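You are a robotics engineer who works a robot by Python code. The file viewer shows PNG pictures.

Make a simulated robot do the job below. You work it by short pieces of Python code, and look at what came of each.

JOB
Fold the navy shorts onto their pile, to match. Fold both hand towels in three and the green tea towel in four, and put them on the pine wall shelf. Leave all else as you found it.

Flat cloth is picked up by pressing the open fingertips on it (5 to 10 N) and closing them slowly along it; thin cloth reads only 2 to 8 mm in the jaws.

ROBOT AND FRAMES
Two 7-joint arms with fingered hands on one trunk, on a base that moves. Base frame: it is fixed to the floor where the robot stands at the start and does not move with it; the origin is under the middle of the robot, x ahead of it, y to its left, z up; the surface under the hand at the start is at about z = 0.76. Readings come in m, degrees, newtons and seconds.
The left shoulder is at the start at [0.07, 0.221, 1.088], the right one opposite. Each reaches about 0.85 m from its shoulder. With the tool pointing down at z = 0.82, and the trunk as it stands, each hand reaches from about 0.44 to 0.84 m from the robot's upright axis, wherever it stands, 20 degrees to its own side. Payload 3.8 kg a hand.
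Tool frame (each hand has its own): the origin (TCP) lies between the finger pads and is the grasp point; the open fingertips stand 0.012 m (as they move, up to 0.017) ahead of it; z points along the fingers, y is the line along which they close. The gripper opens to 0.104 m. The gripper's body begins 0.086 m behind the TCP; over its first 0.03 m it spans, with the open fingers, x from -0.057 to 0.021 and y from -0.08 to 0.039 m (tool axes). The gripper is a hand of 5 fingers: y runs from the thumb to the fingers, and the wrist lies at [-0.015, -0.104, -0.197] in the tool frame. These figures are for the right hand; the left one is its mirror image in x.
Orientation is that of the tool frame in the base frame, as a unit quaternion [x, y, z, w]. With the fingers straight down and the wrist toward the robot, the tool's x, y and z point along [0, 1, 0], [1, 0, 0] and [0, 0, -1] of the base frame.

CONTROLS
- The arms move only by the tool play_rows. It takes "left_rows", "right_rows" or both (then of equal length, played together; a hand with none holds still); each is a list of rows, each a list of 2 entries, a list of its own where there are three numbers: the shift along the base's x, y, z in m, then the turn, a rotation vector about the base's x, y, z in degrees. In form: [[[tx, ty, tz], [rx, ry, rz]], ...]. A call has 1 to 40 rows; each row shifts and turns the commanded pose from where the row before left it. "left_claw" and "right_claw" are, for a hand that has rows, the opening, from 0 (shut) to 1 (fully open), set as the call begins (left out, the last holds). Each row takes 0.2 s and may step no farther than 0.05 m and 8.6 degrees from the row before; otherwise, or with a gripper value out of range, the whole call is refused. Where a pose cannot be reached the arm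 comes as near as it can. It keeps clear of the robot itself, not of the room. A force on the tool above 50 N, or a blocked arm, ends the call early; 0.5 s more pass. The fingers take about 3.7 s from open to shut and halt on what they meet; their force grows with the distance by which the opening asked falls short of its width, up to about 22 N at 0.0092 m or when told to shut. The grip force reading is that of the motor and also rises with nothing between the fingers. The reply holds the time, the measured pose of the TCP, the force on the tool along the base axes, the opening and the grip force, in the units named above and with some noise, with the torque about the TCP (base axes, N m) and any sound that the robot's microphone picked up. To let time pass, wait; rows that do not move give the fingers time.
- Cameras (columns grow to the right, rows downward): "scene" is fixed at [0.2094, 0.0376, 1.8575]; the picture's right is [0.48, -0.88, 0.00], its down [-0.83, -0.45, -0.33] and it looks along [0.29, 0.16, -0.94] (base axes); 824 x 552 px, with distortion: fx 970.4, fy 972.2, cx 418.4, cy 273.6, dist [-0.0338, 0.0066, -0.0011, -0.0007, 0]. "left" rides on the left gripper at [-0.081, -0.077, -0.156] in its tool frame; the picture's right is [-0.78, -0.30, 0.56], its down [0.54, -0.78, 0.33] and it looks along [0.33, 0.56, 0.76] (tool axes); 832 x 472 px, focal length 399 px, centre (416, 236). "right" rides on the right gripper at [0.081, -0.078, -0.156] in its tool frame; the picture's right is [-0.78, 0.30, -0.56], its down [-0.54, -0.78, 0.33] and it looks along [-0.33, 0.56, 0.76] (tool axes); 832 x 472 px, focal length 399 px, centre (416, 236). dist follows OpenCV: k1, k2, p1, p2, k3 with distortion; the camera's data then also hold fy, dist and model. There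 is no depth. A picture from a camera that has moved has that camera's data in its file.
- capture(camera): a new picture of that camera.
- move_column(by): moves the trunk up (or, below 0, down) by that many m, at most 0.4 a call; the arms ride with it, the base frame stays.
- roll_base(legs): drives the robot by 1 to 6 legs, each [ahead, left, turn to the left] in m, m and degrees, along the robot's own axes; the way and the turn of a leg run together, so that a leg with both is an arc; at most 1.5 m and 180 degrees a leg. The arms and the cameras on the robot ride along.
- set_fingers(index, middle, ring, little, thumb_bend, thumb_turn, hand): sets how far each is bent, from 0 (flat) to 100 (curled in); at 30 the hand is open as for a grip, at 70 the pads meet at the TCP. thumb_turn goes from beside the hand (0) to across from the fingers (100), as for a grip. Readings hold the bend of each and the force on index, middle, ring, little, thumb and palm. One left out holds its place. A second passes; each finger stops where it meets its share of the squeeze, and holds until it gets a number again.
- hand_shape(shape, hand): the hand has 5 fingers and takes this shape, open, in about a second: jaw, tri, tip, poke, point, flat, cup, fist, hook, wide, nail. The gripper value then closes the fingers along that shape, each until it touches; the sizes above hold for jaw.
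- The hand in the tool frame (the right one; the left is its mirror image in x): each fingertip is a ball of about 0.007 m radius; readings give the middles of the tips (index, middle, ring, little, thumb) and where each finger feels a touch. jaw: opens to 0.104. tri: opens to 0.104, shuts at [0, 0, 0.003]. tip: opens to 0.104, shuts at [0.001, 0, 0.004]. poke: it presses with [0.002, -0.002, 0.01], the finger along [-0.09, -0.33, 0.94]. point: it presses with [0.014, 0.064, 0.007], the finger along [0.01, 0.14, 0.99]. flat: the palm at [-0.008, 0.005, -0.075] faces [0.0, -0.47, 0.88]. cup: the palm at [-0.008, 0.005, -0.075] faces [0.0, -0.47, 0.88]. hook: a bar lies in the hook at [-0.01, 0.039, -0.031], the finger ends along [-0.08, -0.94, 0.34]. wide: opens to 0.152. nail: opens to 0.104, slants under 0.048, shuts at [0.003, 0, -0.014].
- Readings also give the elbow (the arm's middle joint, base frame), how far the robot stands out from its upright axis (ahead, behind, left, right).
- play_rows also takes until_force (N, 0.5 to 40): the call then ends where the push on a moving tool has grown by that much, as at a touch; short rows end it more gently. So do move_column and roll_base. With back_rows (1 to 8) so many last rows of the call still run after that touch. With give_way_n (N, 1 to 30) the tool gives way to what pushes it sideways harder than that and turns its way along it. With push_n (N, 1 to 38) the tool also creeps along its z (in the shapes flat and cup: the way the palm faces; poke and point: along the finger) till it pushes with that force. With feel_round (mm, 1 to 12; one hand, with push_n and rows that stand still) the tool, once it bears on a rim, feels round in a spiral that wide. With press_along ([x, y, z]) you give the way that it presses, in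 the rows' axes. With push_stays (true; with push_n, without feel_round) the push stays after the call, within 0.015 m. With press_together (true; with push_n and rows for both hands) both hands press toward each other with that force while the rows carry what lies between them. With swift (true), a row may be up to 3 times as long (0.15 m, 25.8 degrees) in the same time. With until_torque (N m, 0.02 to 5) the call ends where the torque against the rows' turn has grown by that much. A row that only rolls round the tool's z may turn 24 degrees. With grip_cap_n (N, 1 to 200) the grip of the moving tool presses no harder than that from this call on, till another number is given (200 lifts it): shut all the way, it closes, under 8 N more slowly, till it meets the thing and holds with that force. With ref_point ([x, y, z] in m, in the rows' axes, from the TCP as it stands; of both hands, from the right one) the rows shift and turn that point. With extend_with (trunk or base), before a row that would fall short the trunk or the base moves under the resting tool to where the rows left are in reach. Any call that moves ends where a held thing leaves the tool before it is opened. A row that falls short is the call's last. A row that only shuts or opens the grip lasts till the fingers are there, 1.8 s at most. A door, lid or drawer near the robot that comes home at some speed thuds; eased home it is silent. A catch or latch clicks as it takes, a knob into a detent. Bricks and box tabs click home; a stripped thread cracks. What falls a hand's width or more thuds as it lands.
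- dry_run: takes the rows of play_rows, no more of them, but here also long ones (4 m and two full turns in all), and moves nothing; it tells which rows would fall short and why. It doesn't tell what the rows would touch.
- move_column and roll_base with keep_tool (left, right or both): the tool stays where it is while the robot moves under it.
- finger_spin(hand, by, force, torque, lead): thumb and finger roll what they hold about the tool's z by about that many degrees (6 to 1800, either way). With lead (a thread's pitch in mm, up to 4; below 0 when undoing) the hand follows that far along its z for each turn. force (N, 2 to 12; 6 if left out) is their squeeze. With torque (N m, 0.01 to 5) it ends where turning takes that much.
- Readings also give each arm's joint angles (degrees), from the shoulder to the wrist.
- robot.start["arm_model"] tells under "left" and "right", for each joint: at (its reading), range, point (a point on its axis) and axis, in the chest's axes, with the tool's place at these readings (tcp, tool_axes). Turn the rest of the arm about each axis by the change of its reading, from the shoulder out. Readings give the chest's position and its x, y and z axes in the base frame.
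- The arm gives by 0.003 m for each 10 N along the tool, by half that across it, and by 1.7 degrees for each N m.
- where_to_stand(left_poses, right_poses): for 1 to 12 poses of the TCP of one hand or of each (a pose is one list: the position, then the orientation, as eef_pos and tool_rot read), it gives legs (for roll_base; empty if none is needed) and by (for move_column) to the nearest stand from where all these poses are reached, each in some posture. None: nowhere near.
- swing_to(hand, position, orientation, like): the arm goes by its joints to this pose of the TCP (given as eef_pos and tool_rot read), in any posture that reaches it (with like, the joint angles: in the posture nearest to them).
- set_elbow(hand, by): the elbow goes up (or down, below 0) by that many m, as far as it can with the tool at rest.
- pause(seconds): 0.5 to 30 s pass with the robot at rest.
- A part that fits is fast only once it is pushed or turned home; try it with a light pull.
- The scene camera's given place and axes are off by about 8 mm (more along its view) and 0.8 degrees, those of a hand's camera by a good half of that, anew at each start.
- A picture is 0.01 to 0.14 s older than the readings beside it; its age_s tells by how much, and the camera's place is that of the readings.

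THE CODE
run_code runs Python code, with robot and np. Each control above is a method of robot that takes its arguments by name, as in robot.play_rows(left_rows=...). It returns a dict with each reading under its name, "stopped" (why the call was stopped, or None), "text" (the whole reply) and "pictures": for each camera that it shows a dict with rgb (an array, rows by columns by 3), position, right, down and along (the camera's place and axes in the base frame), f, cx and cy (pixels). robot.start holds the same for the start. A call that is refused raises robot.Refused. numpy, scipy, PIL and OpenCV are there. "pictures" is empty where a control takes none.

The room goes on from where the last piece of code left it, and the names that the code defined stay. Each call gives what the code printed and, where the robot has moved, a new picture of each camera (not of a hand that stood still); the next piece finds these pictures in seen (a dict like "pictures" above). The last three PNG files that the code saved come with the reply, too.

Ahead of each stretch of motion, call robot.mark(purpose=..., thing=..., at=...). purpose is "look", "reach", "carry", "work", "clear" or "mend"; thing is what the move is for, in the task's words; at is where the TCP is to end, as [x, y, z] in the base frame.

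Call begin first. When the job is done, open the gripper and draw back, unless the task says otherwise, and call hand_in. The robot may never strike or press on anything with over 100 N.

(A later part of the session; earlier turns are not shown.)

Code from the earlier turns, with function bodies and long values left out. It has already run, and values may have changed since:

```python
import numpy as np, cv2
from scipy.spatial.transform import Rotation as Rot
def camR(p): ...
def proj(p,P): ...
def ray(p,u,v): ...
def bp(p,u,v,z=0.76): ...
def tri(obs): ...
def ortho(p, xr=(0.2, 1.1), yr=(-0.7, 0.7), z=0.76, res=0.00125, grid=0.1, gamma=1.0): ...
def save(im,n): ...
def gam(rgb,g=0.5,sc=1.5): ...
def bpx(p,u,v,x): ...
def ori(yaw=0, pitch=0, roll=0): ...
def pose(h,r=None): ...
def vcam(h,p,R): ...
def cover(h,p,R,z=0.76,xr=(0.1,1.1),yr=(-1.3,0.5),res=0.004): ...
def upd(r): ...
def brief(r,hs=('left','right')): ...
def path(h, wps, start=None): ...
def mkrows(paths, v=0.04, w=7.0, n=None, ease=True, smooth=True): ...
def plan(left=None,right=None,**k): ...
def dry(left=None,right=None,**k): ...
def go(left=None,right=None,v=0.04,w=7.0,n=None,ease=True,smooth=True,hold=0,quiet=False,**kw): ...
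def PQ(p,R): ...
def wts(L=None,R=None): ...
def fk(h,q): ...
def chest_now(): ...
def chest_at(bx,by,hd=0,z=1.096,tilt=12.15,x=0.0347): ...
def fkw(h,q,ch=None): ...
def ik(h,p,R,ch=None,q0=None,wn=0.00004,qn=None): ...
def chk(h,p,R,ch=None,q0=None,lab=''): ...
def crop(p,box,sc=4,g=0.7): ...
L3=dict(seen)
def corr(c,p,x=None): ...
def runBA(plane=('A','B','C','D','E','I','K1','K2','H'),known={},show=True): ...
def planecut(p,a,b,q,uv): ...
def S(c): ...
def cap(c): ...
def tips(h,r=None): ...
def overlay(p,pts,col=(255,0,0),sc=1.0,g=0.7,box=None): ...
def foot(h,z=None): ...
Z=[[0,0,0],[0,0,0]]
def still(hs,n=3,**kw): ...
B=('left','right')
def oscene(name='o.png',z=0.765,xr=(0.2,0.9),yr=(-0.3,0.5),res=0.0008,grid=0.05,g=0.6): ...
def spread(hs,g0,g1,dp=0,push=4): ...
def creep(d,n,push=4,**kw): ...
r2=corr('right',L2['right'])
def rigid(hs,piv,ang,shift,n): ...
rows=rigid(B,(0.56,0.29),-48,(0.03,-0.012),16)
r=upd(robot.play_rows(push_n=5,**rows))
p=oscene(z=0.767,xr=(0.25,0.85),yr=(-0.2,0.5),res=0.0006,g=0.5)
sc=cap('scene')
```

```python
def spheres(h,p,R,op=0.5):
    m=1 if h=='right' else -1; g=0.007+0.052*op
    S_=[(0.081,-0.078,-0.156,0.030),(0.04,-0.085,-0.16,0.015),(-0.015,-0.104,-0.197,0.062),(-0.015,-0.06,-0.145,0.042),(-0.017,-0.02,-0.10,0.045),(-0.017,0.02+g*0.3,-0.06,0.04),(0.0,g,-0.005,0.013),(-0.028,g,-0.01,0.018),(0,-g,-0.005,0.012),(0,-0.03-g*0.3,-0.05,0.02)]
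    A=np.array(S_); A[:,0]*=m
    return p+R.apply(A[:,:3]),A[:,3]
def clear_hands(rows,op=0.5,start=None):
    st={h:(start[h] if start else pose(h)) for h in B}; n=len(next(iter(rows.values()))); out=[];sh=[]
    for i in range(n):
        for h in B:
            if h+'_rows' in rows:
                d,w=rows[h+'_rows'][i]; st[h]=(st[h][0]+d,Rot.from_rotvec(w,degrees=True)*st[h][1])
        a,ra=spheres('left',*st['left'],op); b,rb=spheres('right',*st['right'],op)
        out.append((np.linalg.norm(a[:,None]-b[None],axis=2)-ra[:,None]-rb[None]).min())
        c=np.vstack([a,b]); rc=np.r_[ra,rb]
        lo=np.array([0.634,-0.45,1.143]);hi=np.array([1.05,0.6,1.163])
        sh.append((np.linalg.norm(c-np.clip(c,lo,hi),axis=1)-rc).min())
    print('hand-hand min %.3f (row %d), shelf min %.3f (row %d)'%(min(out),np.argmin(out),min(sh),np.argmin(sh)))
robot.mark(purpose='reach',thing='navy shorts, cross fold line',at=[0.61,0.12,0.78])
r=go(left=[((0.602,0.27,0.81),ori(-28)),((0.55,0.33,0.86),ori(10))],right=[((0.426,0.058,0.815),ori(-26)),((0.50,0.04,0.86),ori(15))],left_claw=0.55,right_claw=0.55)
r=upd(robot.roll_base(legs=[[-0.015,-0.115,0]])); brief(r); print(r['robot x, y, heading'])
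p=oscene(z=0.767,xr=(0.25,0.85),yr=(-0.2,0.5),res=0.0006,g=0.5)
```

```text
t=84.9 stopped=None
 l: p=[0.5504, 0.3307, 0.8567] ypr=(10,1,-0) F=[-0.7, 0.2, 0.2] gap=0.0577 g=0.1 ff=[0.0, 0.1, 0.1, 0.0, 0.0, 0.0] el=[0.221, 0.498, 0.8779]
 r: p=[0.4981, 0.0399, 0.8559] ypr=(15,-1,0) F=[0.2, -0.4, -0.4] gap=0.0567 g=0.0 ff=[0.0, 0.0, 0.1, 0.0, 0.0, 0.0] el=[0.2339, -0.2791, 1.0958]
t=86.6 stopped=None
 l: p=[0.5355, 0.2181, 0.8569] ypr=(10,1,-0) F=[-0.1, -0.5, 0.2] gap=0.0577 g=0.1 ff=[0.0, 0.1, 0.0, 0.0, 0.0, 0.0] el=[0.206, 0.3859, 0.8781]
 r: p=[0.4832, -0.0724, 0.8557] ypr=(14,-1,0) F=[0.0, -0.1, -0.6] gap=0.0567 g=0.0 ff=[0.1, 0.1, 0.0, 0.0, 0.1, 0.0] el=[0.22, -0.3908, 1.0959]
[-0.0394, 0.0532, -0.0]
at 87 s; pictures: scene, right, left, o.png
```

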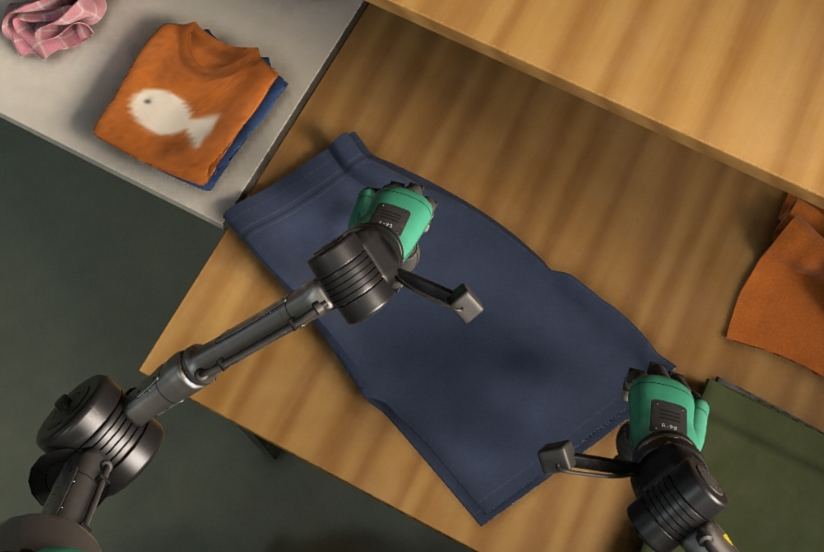

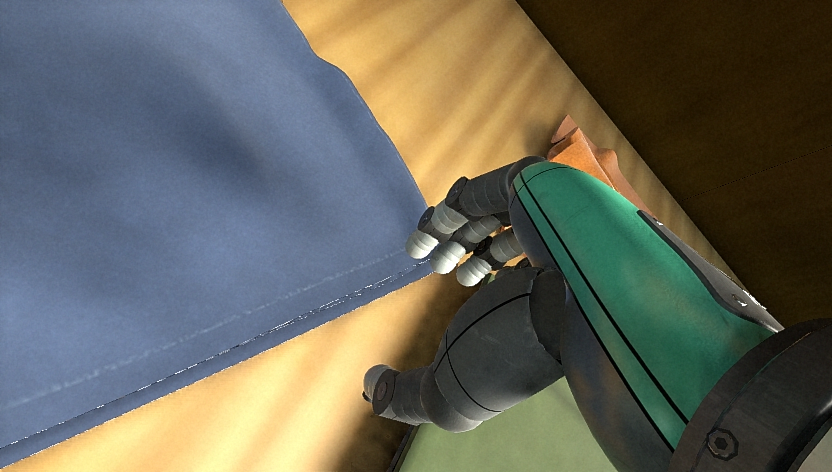

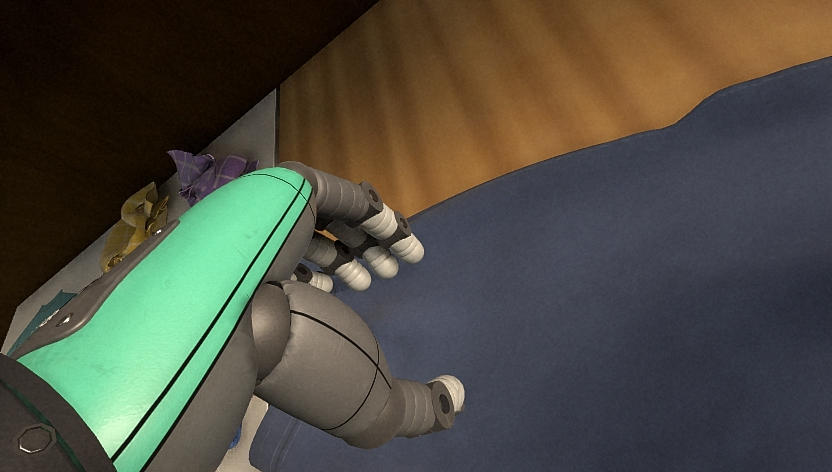

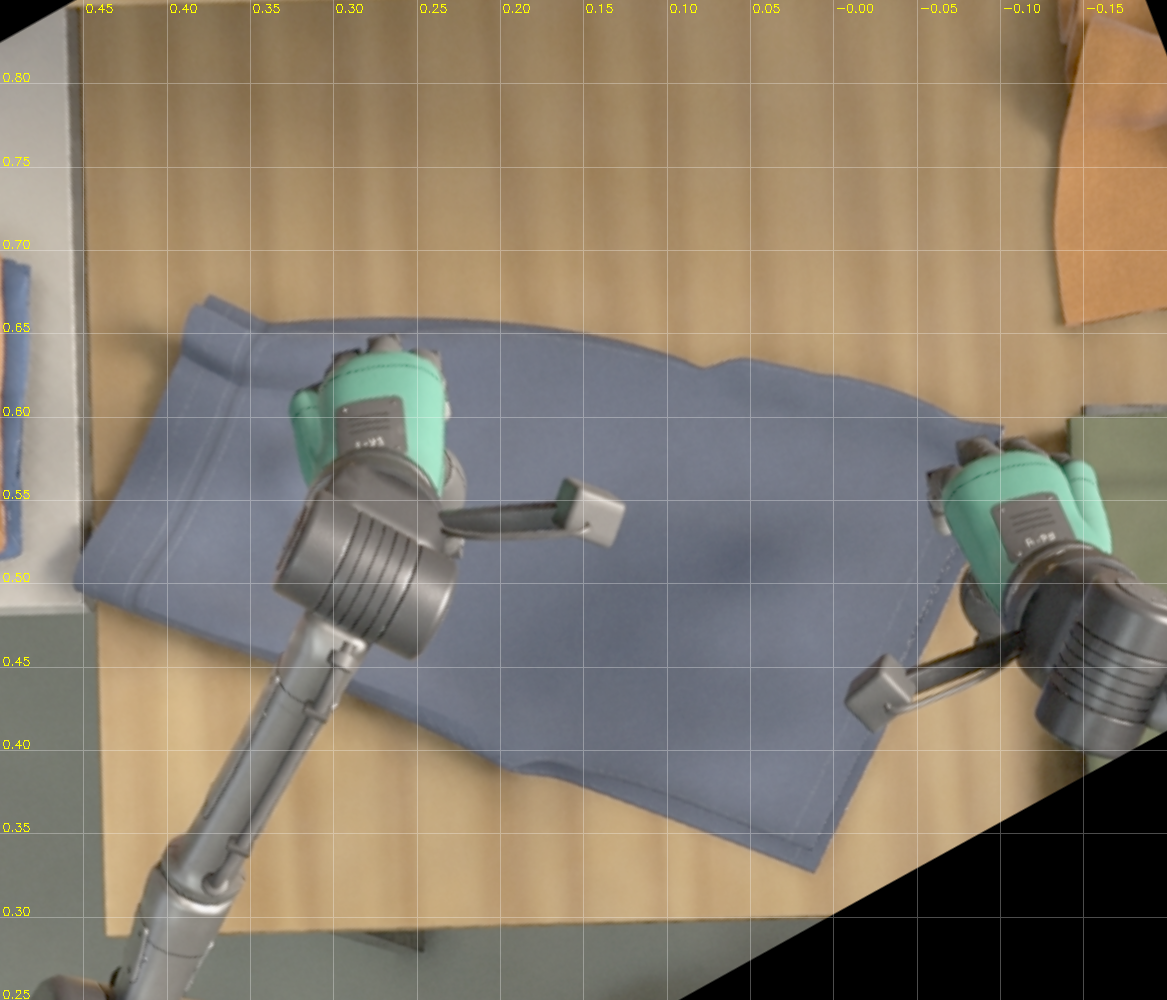

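```python
Lw=[((0.455,0.225,0.835),ori(42)),((0.430,0.204,0.80),ori(58)),((0.430,0.204,0.778),ori(58))]
Rw=[((0.585,0.02,0.845),ori(50)),((0.608,0.122,0.808),ori(73)),((0.608,0.122,0.786),ori(73))]
clear_hands(plan(Lw,Rw),0.68); d=dry(Lw,Rw)
```

```text
hand-hand min -0.004 (row 8), shelf min 0.071 (row 6)
10 rows: every row is in reach
left fingertips at the last pose, as now bent (base frame): [[0.454, 0.232, 0.774], [0.44, 0.241, 0.774], [0.427, 0.251, 0.778], [0.414, 0.26, 0.79], [0.411, 0.174, 0.775]]
right fingertips at the last pose, as now bent (base frame): [[0.612, 0.158, 0.783], [0.628, 0.154, 0.783], [0.644, 0.149, 0.786], [0.66, 0.146, 0.799], [0.597, 0.087, 0.783]]
at 87 s; pictures: scene
```

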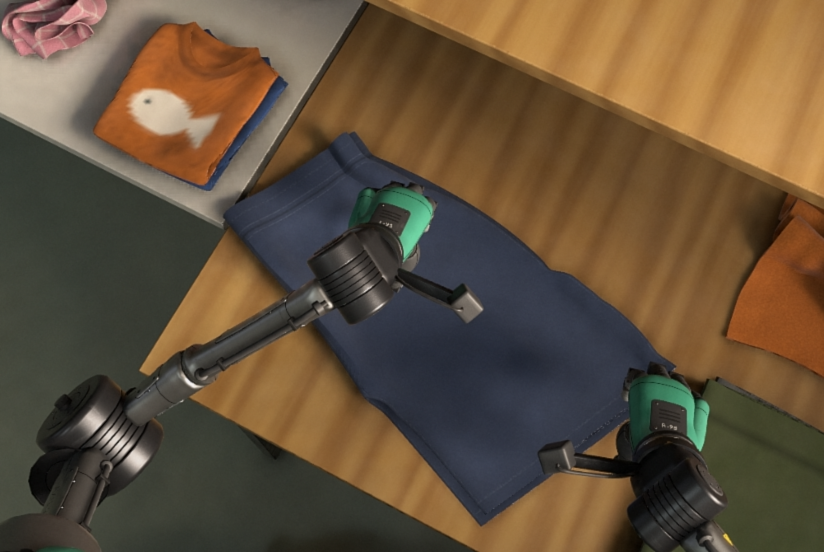

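```python
Lw=[((0.452,0.225,0.835),ori(38)),((0.428,0.205,0.80),ori(52)),((0.428,0.205,0.778),ori(52))]
Rw=[((0.59,0.02,0.845),ori(54)),((0.610,0.121,0.808),ori(78)),((0.610,0.121,0.786),ori(78))]
clear_hands(plan(Lw,Rw),0.68)
r=go(Lw,Rw,left_claw=0.68,right_claw=0.68)
def press(hs,f=7,nmax=6):
    for i in range(nmax):
        r=upd(robot.play_rows(**{h+'_rows':[Z]*(5 if i==0 else 3) for h in hs},push_n=f))
        if all(np.linalg.norm(r[h+'_wrist_force'])>f-2 for h in hs): break
    brief(r,hs); return r
r=press(B,8)
```

```text
hand-hand min 0.018 (row 8), shelf min 0.065 (row 7)
t=89.9 stopped=None
 l: p=[0.428, 0.2062, 0.7776] ypr=(52,-0,0) F=[-0.4, 0.2, 1.1] gap=0.0707 g=0.0 ff=[0.0, 0.0, 0.1, 0.1, 0.0, 0.0] el=[0.2469, 0.4451, 0.978]
 r: p=[0.6104, 0.1213, 0.7862] ypr=(78,0,-0) F=[-0.1, 0.0, -0.2] gap=0.0692 g=0.0 ff=[0.0, 0.0, 0.0, 0.0, 0.0, 0.0] el=[0.319, -0.145, 1.0299]
t=91.4 stopped=None
 l: p=[0.4276, 0.2059, 0.7747] ypr=(52,0,-0) F=[0.5, 1.0, 7.5] gap=0.0705 g=0.1 ff=[0.1, 0.0, 0.0, 0.0, 0.1, 0.0] el=[0.2462, 0.444, 0.9762]
 r: p=[0.6101, 0.1222, 0.7783] ypr=(78,0,-0) F=[-1.0, -0.9, 8.2] gap=0.0689 g=0.0 ff=[0.1, 0.0, 0.0, 0.1, 0.0, 0.0] el=[0.3171, -0.139, 1.0248]
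at 91 s; pictures: scene, right, left
```

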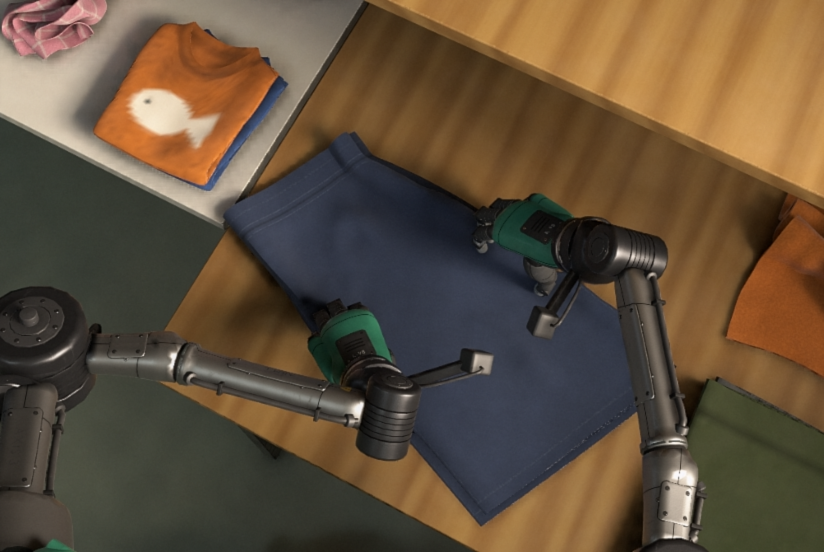

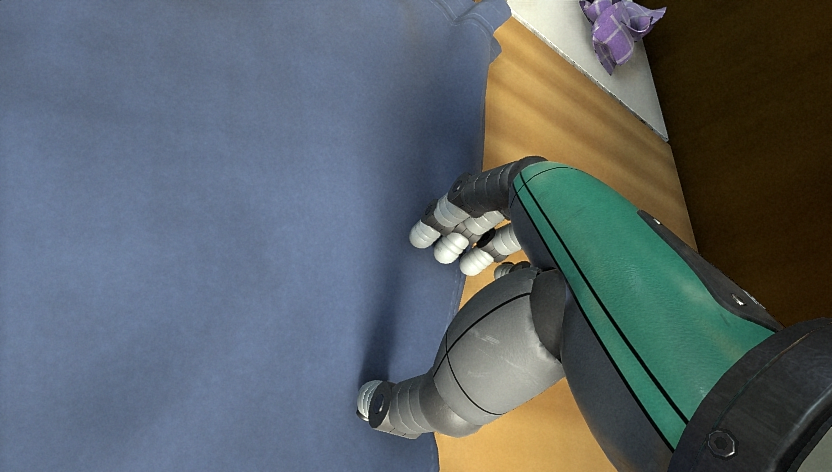

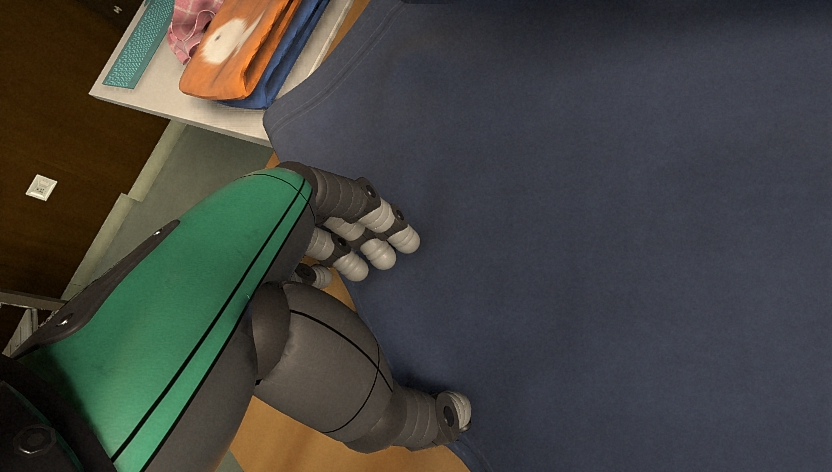

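```python
robot.mark(purpose='work',thing='navy shorts: pinch the cross fold',at=[0.61,0.122,0.779])
r=still(B,8,push_n=8,left_claw=0,right_claw=0)
for h in B: print(r[h+'_fingertips'],r[h+'_bend'])
```

```text
t=96.8 stopped=None
 l: p=[0.4273, 0.2041, 0.7757] ypr=(52,-0,-0) F=[0.0, -1.6, 8.2] gap=0.0013 g=21.8 ff=[0.0, 0.0, 0.0, 0.1, 0.0, 0.0] el=[0.2461, 0.444, 0.9751]
 r: p=[0.6085, 0.1225, 0.7795] ypr=(78,0,-0) F=[-2.1, 0.0, 8.3] gap=0.0013 g=21.6 ff=[0.1, 0.0, 0.0, 0.1, 0.0, 0.1] el=[0.317, -0.1399, 1.0261]
[[-0.0075, 0.0021, 0.0042], [0.0099, 0.0016, 0.0021], [0.0284, 0.0002, 0.0003], [0.0427, 0.0406, -0.0121], [-0.001, -0.0159, 0.0022]] [70.0, 71.0, 71.0, 45.0, 64.0, 100.0]
[[0.0055, 0.0008, 0.0045], [-0.0116, 0.0023, 0.0046], [-0.0267, 0.0001, -0.0004], [-0.0428, 0.0401, -0.0118], [-0.0009, -0.0177, 0.0032]] [71.0, 71.0, 72.0, 45.0, 62.0, 100.0]
at 97 s; pictures: scene, right, left
```

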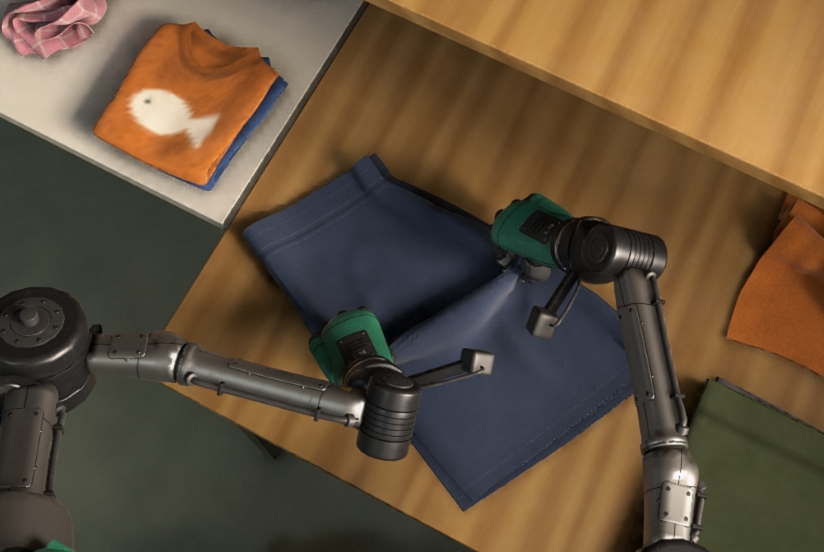

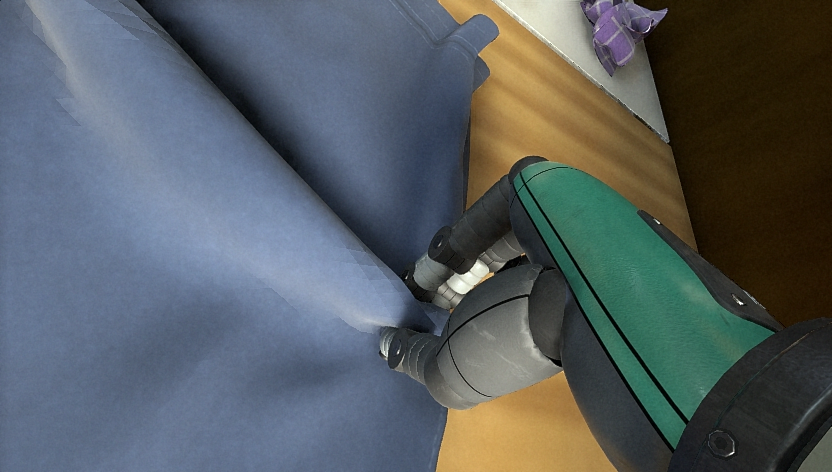

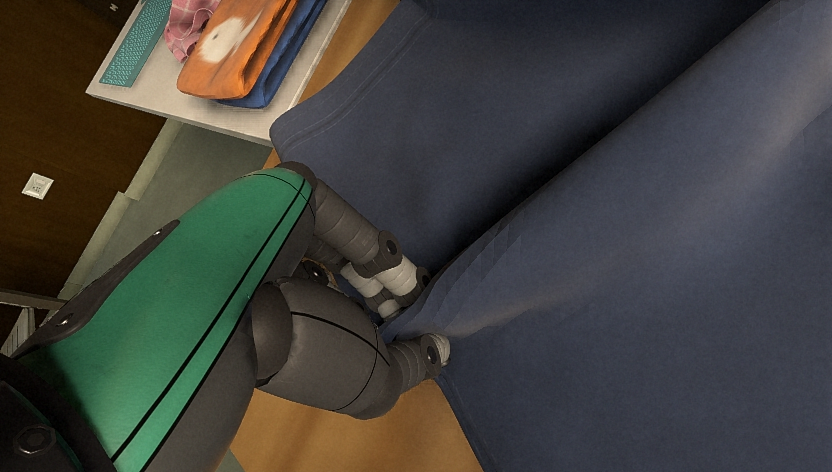

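```python
def Fr(yaw,pitch=0): return Rot.from_euler('z',yaw,degrees=True)*Rot.from_euler('y',-pitch,degrees=True)
def grab_pair(pitch=0):
    pl,Rl=pose('left');pr,Rr=pose('right'); M=(pl+pr)/2; d=pl-pr; yaw=np.degrees(np.arctan2(d[1],d[0]))-90
    F=Fr(yaw,pitch); print('pair',M.round(3),round(yaw,1),round(np.linalg.norm(d),4))
    return {h:(F.inv().apply(p-M),F.inv()*R) for h,(p,R) in (('left',(pl,Rl)),('right',(pr,Rr)))}
def pairw(G,wps,sub=1):
    out={'left':[],'right':[]}
    for w in wps:
        M,yaw,pitch=w[:3]; F=Fr(yaw,pitch); ex=w[3] if len(w)>3 else 0
        for h in B:
            o=G[h][0].copy(); o[1]+=np.sign(o[1])*ex/2
            out[h].append((np.array(M)+F.apply(o),F*G[h][1]))
    return out['left'],out['right']
G=grab_pair()
robot.mark(purpose='carry',thing='navy shorts',at=[0.55,0.05,0.96])
Lw,Rw=pairw(G,[((0.512,0.158,0.84),63,0),((0.495,0.145,0.90),55,5),((0.478,0.125,0.96),45,10)])
clear_hands(plan(Lw,Rw),0); d=dry(Lw,Rw)
r=go(Lw,Rw,v=0.03)
```

```text
pair [0.518 0.163 0.778] 65.8 0.1988
hand-hand min 0.016 (row 5), shelf min 0.044 (row 2)
7 rows: every row is in reach
left fingertips at the last pose, as now bent (base frame): [[0.415, 0.193, 0.95], [0.406, 0.207, 0.952], [0.394, 0.221, 0.955], [0.419, 0.253, 0.975], [0.396, 0.189, 0.949]]
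right fingertips at the last pose, as now bent (base frame): [[0.546, 0.058, 0.952], [0.561, 0.049, 0.953], [0.572, 0.039, 0.957], [0.604, 0.063, 0.976], [0.54, 0.039, 0.95]]
t=98.9 stopped=None
 l: p=[0.409, 0.1968, 0.9546] ypr=(32,10,2) F=[1.7, -1.8, -0.7] gap=0.001 g=21.7 ff=[0.0, 0.1, 0.0, 0.0, 0.0, 0.0] el=[0.2519, 0.4579, 1.1641]
 r: p=[0.5487, 0.054, 0.9562] ypr=(57,10,-2) F=[-2.1, 1.7, -1.3] gap=0.0 g=22.0 ff=[0.1, 0.0, 0.1, 0.0, 0.0, 0.0] el=[0.2781, -0.3239, 1.1071]
at 99 s; pictures: scene, right, left
```

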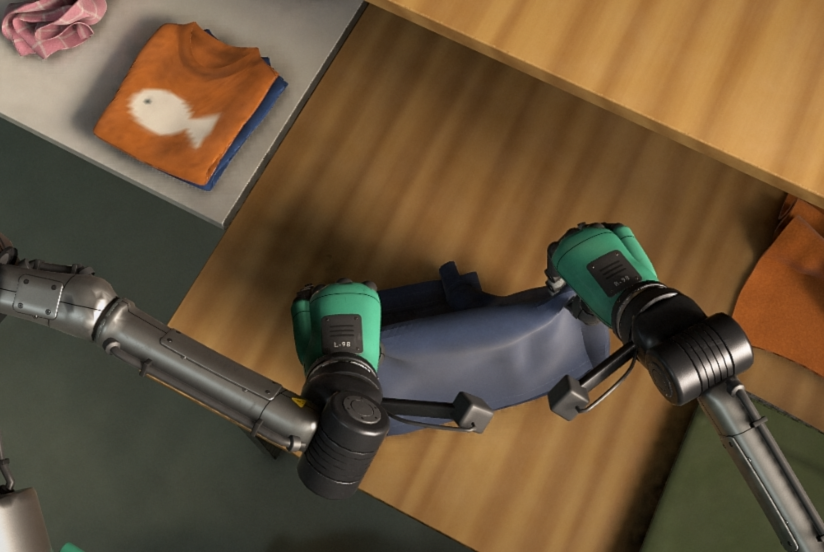

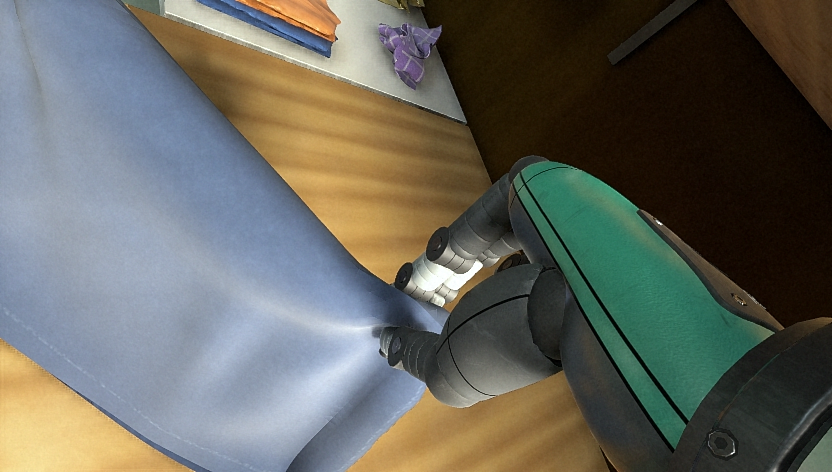

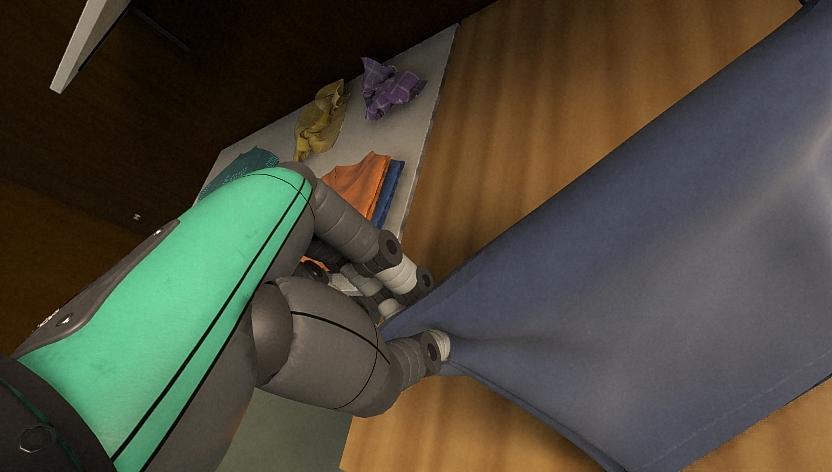

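```python
robot.mark(purpose='carry',thing='navy shorts',at=[0.55,-0.37,1.04])
Lw,Rw=pairw(G,[((0.485,0.08,1.02),33,17,-0.002),((0.52,-0.02,1.04),15,25,-0.002)])
clear_hands(plan(Lw,Rw),0); d=dry(Lw,Rw)
if 'every row' in d['text']:
    r=go(Lw,Rw,v=0.035)
    print(r['left_joint angles'],r['right_joint angles'],r['stands out'])
```

```text
hand-hand min 0.014 (row 5), shelf min 0.056 (row 6)
7 rows: every row is in reach
left fingertips at the last pose, as now bent (base frame): [[0.499, 0.069, 1.035], [0.498, 0.086, 1.038], [0.495, 0.104, 1.041], [0.525, 0.117, 1.07], [0.482, 0.075, 1.029]]
right fingertips at the last pose, as now bent (base frame): [[0.545, -0.108, 1.038], [0.553, -0.124, 1.039], [0.557, -0.14, 1.044], [0.59, -0.137, 1.073], [0.533, -0.122, 1.032]]
t=101.6 stopped=None
 l: p=[0.4956, 0.0748, 1.0384] ypr=(2,24,6) F=[0.3, -2.6, -1.1] gap=0.001 g=21.6 ff=[0.0, 0.0, 0.0, 0.1, 0.0, 0.1] el=[0.271, 0.392, 1.2181]
 r: p=[0.5456, -0.1153, 1.0419] ypr=(26,25,-5) F=[-0.8, 2.7, -1.4] gap=0.0 g=21.4 ff=[0.0, 0.0, 0.1, 0.0, 0.1, 0.1] el=[0.1621, -0.4269, 1.113]
[131.8, 28.8, -101.6, 119.7, 52.8, -87.2, 92.6] [111.4, 68.7, -84.6, 118.8, 66.0, -47.3, 32.4] [0.64, 0.38, 0.4, 0.55]
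at 102 s; pictures: scene, right, left
```

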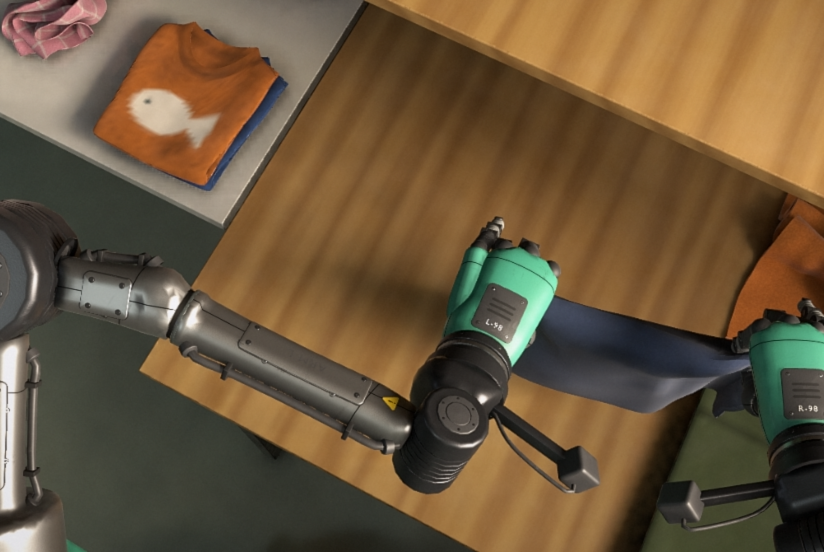

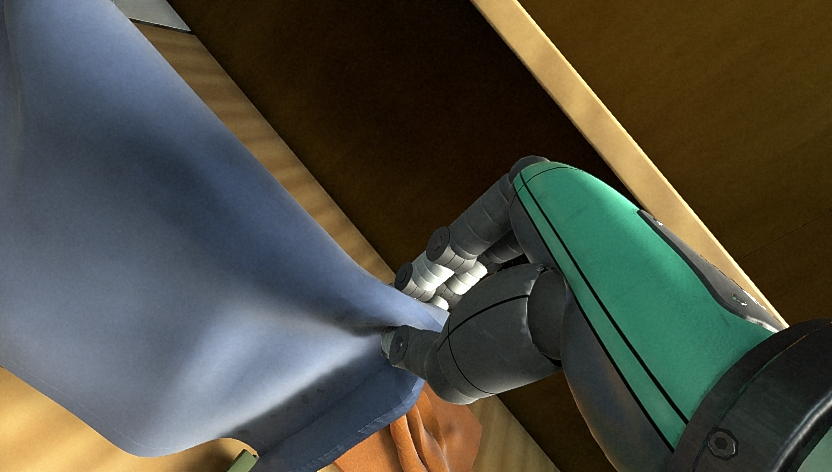

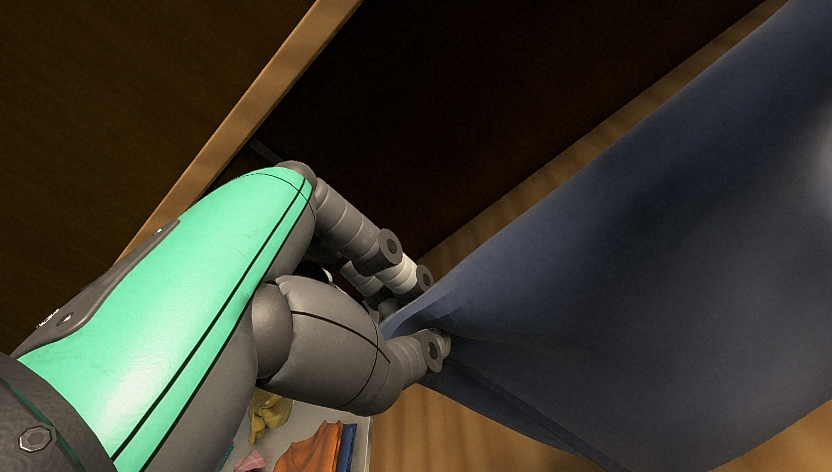

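```python
print('pile near-left',bp(r2,200,209,0.785).round(3), 'far-left',bp(corr('scene',L3['scene']),708,378.5,0.787).round(3))
r=upd(robot.roll_base(legs=[[-0.075,-0.05,-14]])); brief(r); print(r['robot x, y, heading'],r['stands out'])
Lw,Rw=pairw(G,[((0.585,-0.266,1.035),1.5,28,-0.002)])
clear_hands(plan(Lw,Rw),0); d=dry(Lw,Rw)
Lw2,Rw2=pairw(G,[((0.585,-0.266,1.035),1.5,28,-0.002),((0.48,-0.268,0.90),1.5,35,-0.002),((0.373,-0.27,0.805),1.5,42,-0.002)])
d2=dry(Lw2,Rw2)
```

```text
pile near-left [ 0.333 -0.153  0.785] far-left [ 0.592 -0.138  0.787]
t=106.0 stopped=None
 l: p=[0.4052, -0.0999, 1.0362] ypr=(-12,24,6) F=[0.0, -2.6, -1.2] gap=0.001 g=22.5 ff=[0.1, 0.0, 0.0, 0.0, 0.0, 0.1] el=[0.266, 0.2631, 1.217]
 r: p=[0.4053, -0.2964, 1.0395] ypr=(12,24,-5) F=[0.6, 2.2, -1.7] gap=0.0 g=22.2 ff=[0.0, 0.0, 0.1, 0.0, 0.0, 0.1] el=[-0.046, -0.5021, 1.1131]
[-0.1152, 0.0187, -14.7] [0.64, 0.39, 0.4, 0.55]
hand-hand min 0.014 (row 0), shelf min 0.028 (row 5)
6 rows: every row is in reach
left fingertips at the last pose, as now bent (base frame): [[0.584, -0.175, 1.032], [0.587, -0.158, 1.034], [0.587, -0.14, 1.037], [0.618, -0.134, 1.069], [0.569, -0.166, 1.025]]
right fingertips at the last pose, as now bent (base frame): [[0.586, -0.356, 1.034], [0.592, -0.374, 1.036], [0.59, -0.39, 1.04], [0.622, -0.395, 1.071], [0.572, -0.368, 1.028]]
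18 rows: every row is in reach
left fingertips at the last pose, as now bent (base frame): [[0.373, -0.18, 0.803], [0.375, -0.162, 0.806], [0.375, -0.144, 0.809], [0.398, -0.138, 0.847], [0.36, -0.17, 0.793]]
right fingertips at the last pose, as now bent (base frame): [[0.375, -0.36, 0.805], [0.379, -0.378, 0.808], [0.377, -0.394, 0.812], [0.4, -0.399, 0.849], [0.363, -0.372, 0.795]]
at 107 s; pictures: scene, right, left
```

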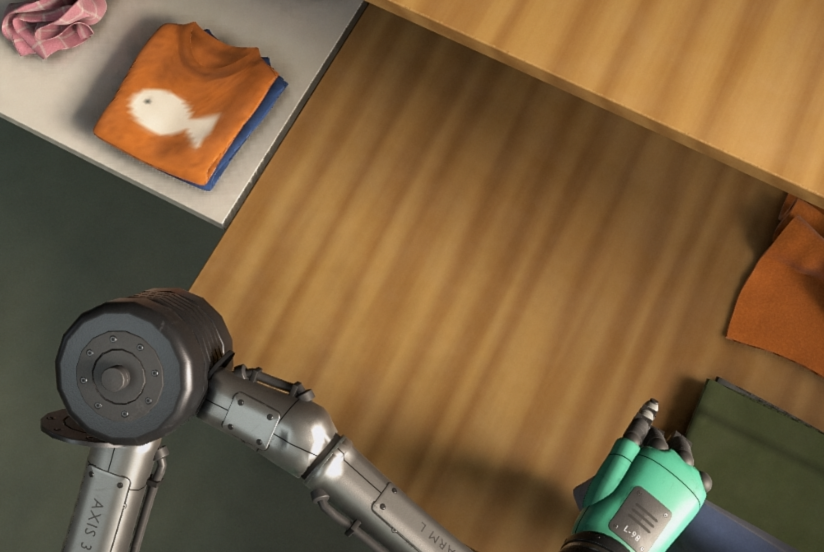

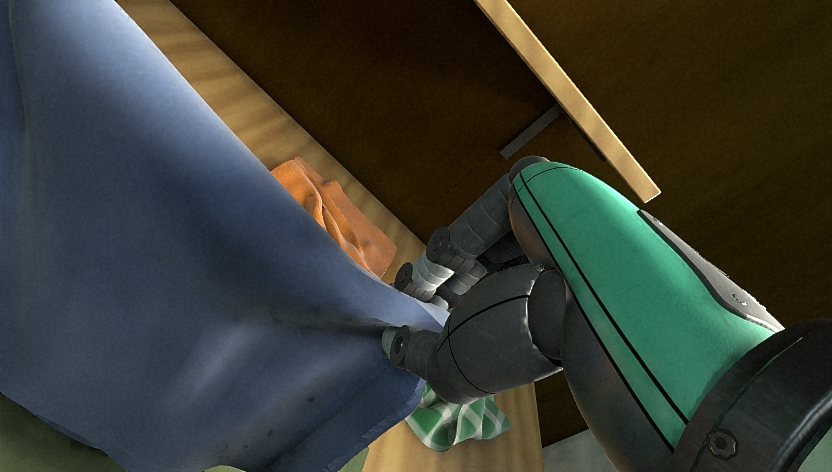

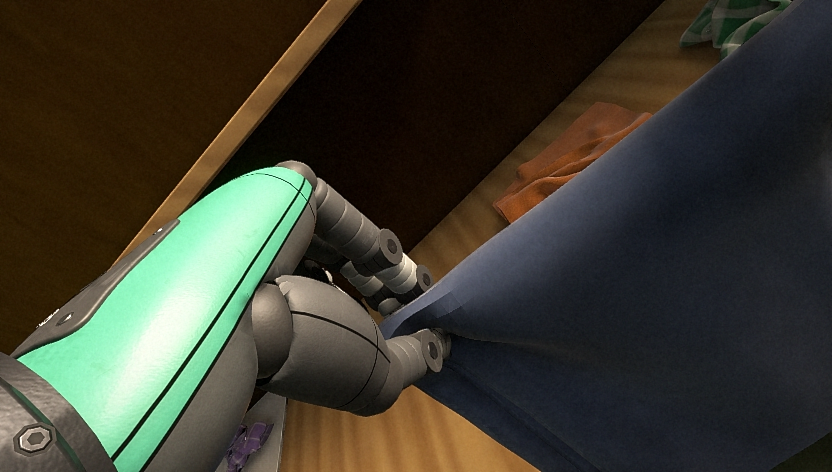

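```python
robot.mark(purpose='carry',thing='navy shorts onto the pile',at=[0.6,-0.365,1.0])
Lw,Rw=pairw(G,[((0.55,-0.25,1.04),2,28,-0.003),((0.597,-0.266,1.005),2.5,28,-0.003)])
clear_hands(plan(Lw,Rw),0); d=dry(Lw,Rw)
if 'every row' in d['text']: r=go(Lw,Rw,v=0.03)
```

```text
hand-hand min 0.013 (row 5), shelf min 0.038 (row 5)
7 rows: every row is in reach
left fingertips at the last pose, as now bent (base frame): [[0.594, -0.176, 1.002], [0.597, -0.159, 1.004], [0.597, -0.141, 1.007], [0.628, -0.134, 1.039], [0.579, -0.167, 0.995]]
right fingertips at the last pose, as now bent (base frame): [[0.6, -0.356, 1.004], [0.605, -0.373, 1.006], [0.604, -0.389, 1.01], [0.636, -0.394, 1.041], [0.586, -0.368, 0.998]]
t=109.5 stopped=None
 l: p=[0.5906, -0.1691, 1.004] ypr=(-10,27,6) F=[-0.3, -3.4, -0.9] gap=0.001 g=21.9 ff=[0.0, 0.0, 0.1, 0.0, 0.0, 0.1] el=[0.286, 0.1669, 1.1671]
 r: p=[0.599, -0.362, 1.0082] ypr=(14,28,-6) F=[-0.2, 3.3, -1.3] gap=0.0 g=22.2 ff=[0.0, 0.0, 0.1, 0.0, 0.1, 0.0] el=[0.094, -0.43, 1.096]
at 110 s; pictures: scene, right, left
```

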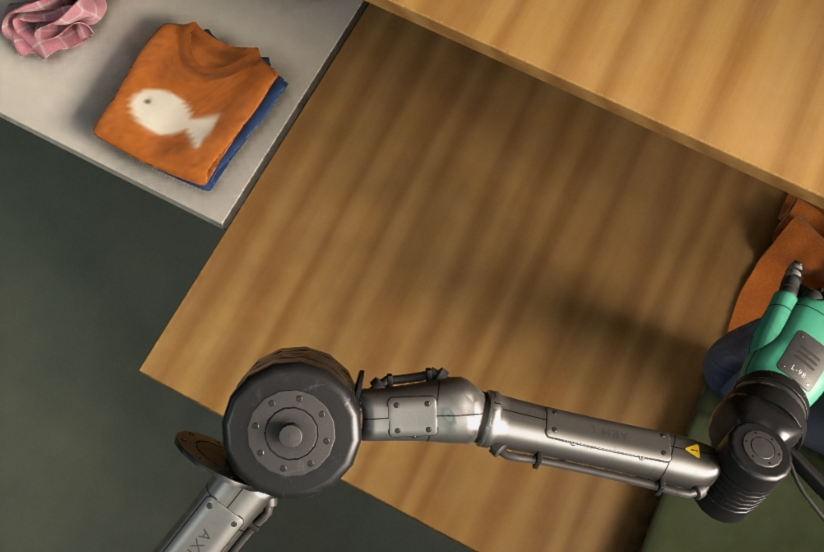

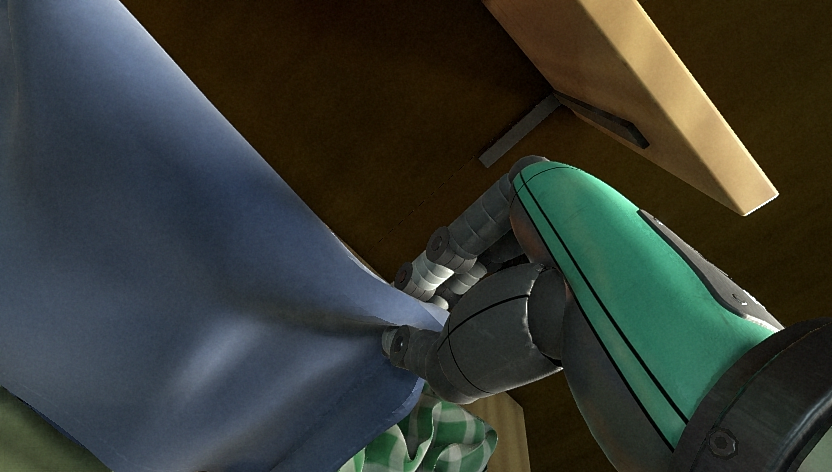

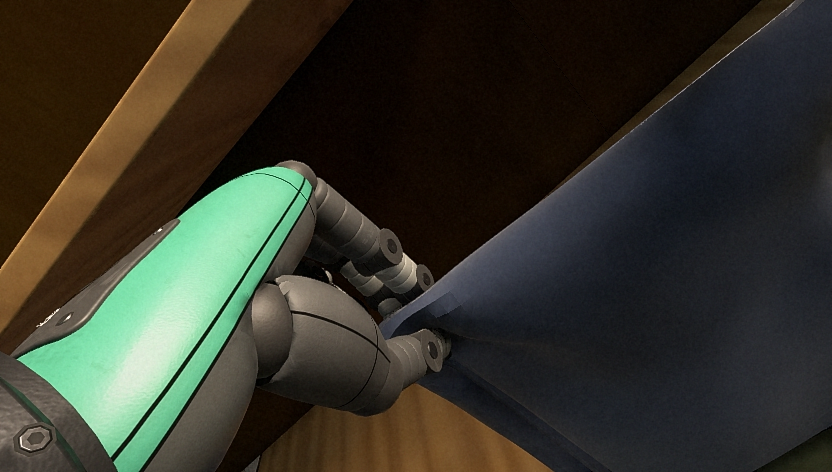

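```python
robot.mark(purpose='carry',thing='navy shorts onto the pile',at=[0.45,-0.372,0.88])
Lw,Rw=pairw(G,[((0.588,-0.268,0.970),2.5,28,-0.005),((0.54,-0.271,0.948),2.5,31,-0.005),((0.49,-0.274,0.912),2.5,34,-0.005),((0.445,-0.276,0.872),2.5,37,-0.005)])
r=go(Lw,Rw,v=0.02)
```

```text
t=112.9 stopped=None
 l: p=[0.4425, -0.1792, 0.8712] ypr=(-8,36,8) F=[-0.2, -2.5, -0.3] gap=0.001 g=21.7 ff=[0.0, 0.0, 0.0, 0.0, 0.0, 0.1] el=[0.2919, 0.146, 1.1079]
 r: p=[0.4479, -0.3741, 0.8735] ypr=(12,37,-8) F=[0.6, 2.7, -1.1] gap=0.0 g=22.5 ff=[0.1, 0.0, 0.0, 0.1, 0.1, 0.0] el=[-0.0641, -0.499, 1.0242]
at 113 s; pictures: scene, right, left
```

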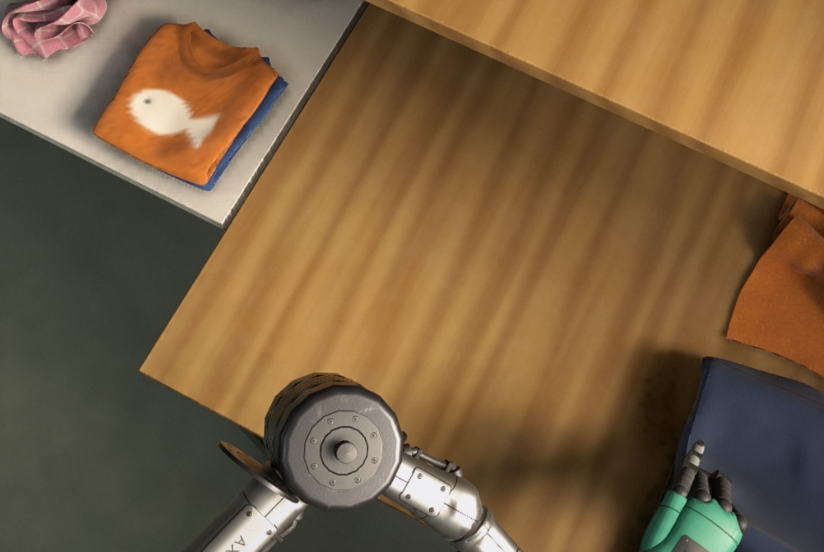

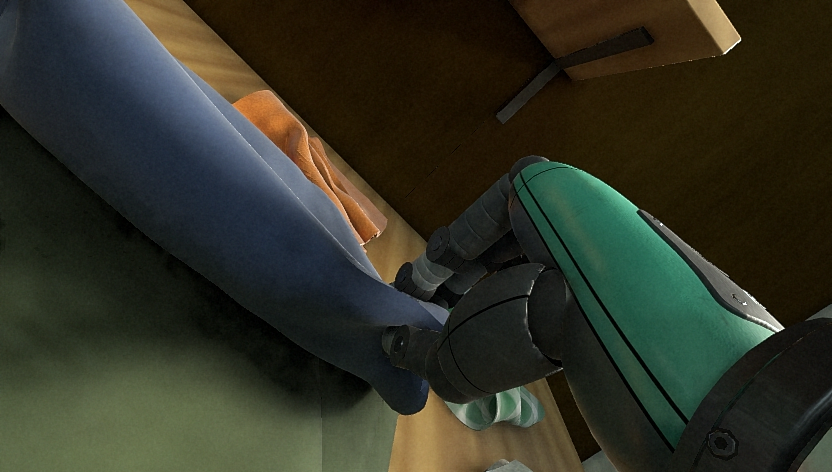

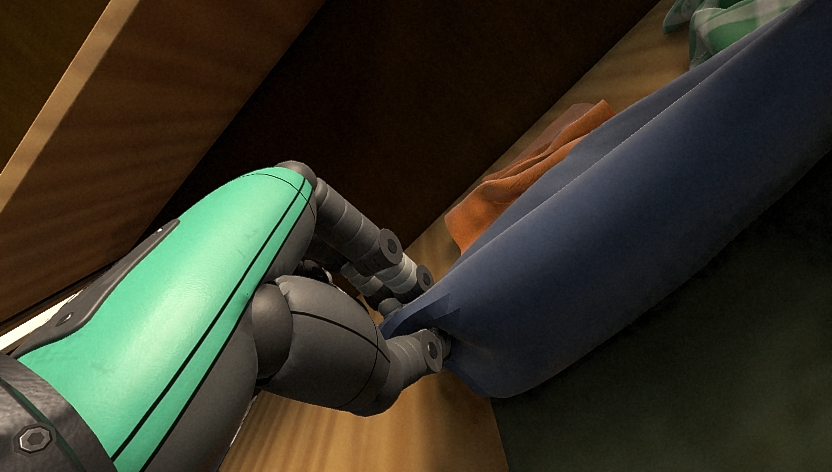

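```python
print(bp(S('scene'),705,358,0.795))
robot.mark(purpose='carry',thing='navy shorts onto the pile',at=[0.377,-0.38,0.812])
Lw,Rw=pairw(G,[((0.405,-0.280,0.838),2.5,40,-0.005),((0.374,-0.283,0.812),2.5,42,-0.005)])
r=go(Lw,Rw,v=0.018)
p=oscene(z=0.795,xr=(0.3,0.8),yr=(-0.35,0.1),res=0.0006,g=0.5)
```

```text
[ 0.60934435 -0.12387329  0.795     ]
t=115.0 stopped=None
 l: p=[0.3707, -0.1856, 0.8118] ypr=(-8,41,9) F=[0.0, -0.2, 3.4] gap=0.0008 g=21.5 ff=[0.0, 0.0, 0.0, 0.0, 0.1, 0.0] el=[0.2778, 0.106, 1.0582]
 r: p=[0.3764, -0.38, 0.8158] ypr=(12,42,-9) F=[0.7, 0.0, 4.6] gap=0.0 g=22.0 ff=[0.0, 0.0, 0.0, 0.0, 2.3, 0.0] el=[-0.1452, -0.4781, 0.9631]
at 115 s; pictures: scene, right, left, o.png
```

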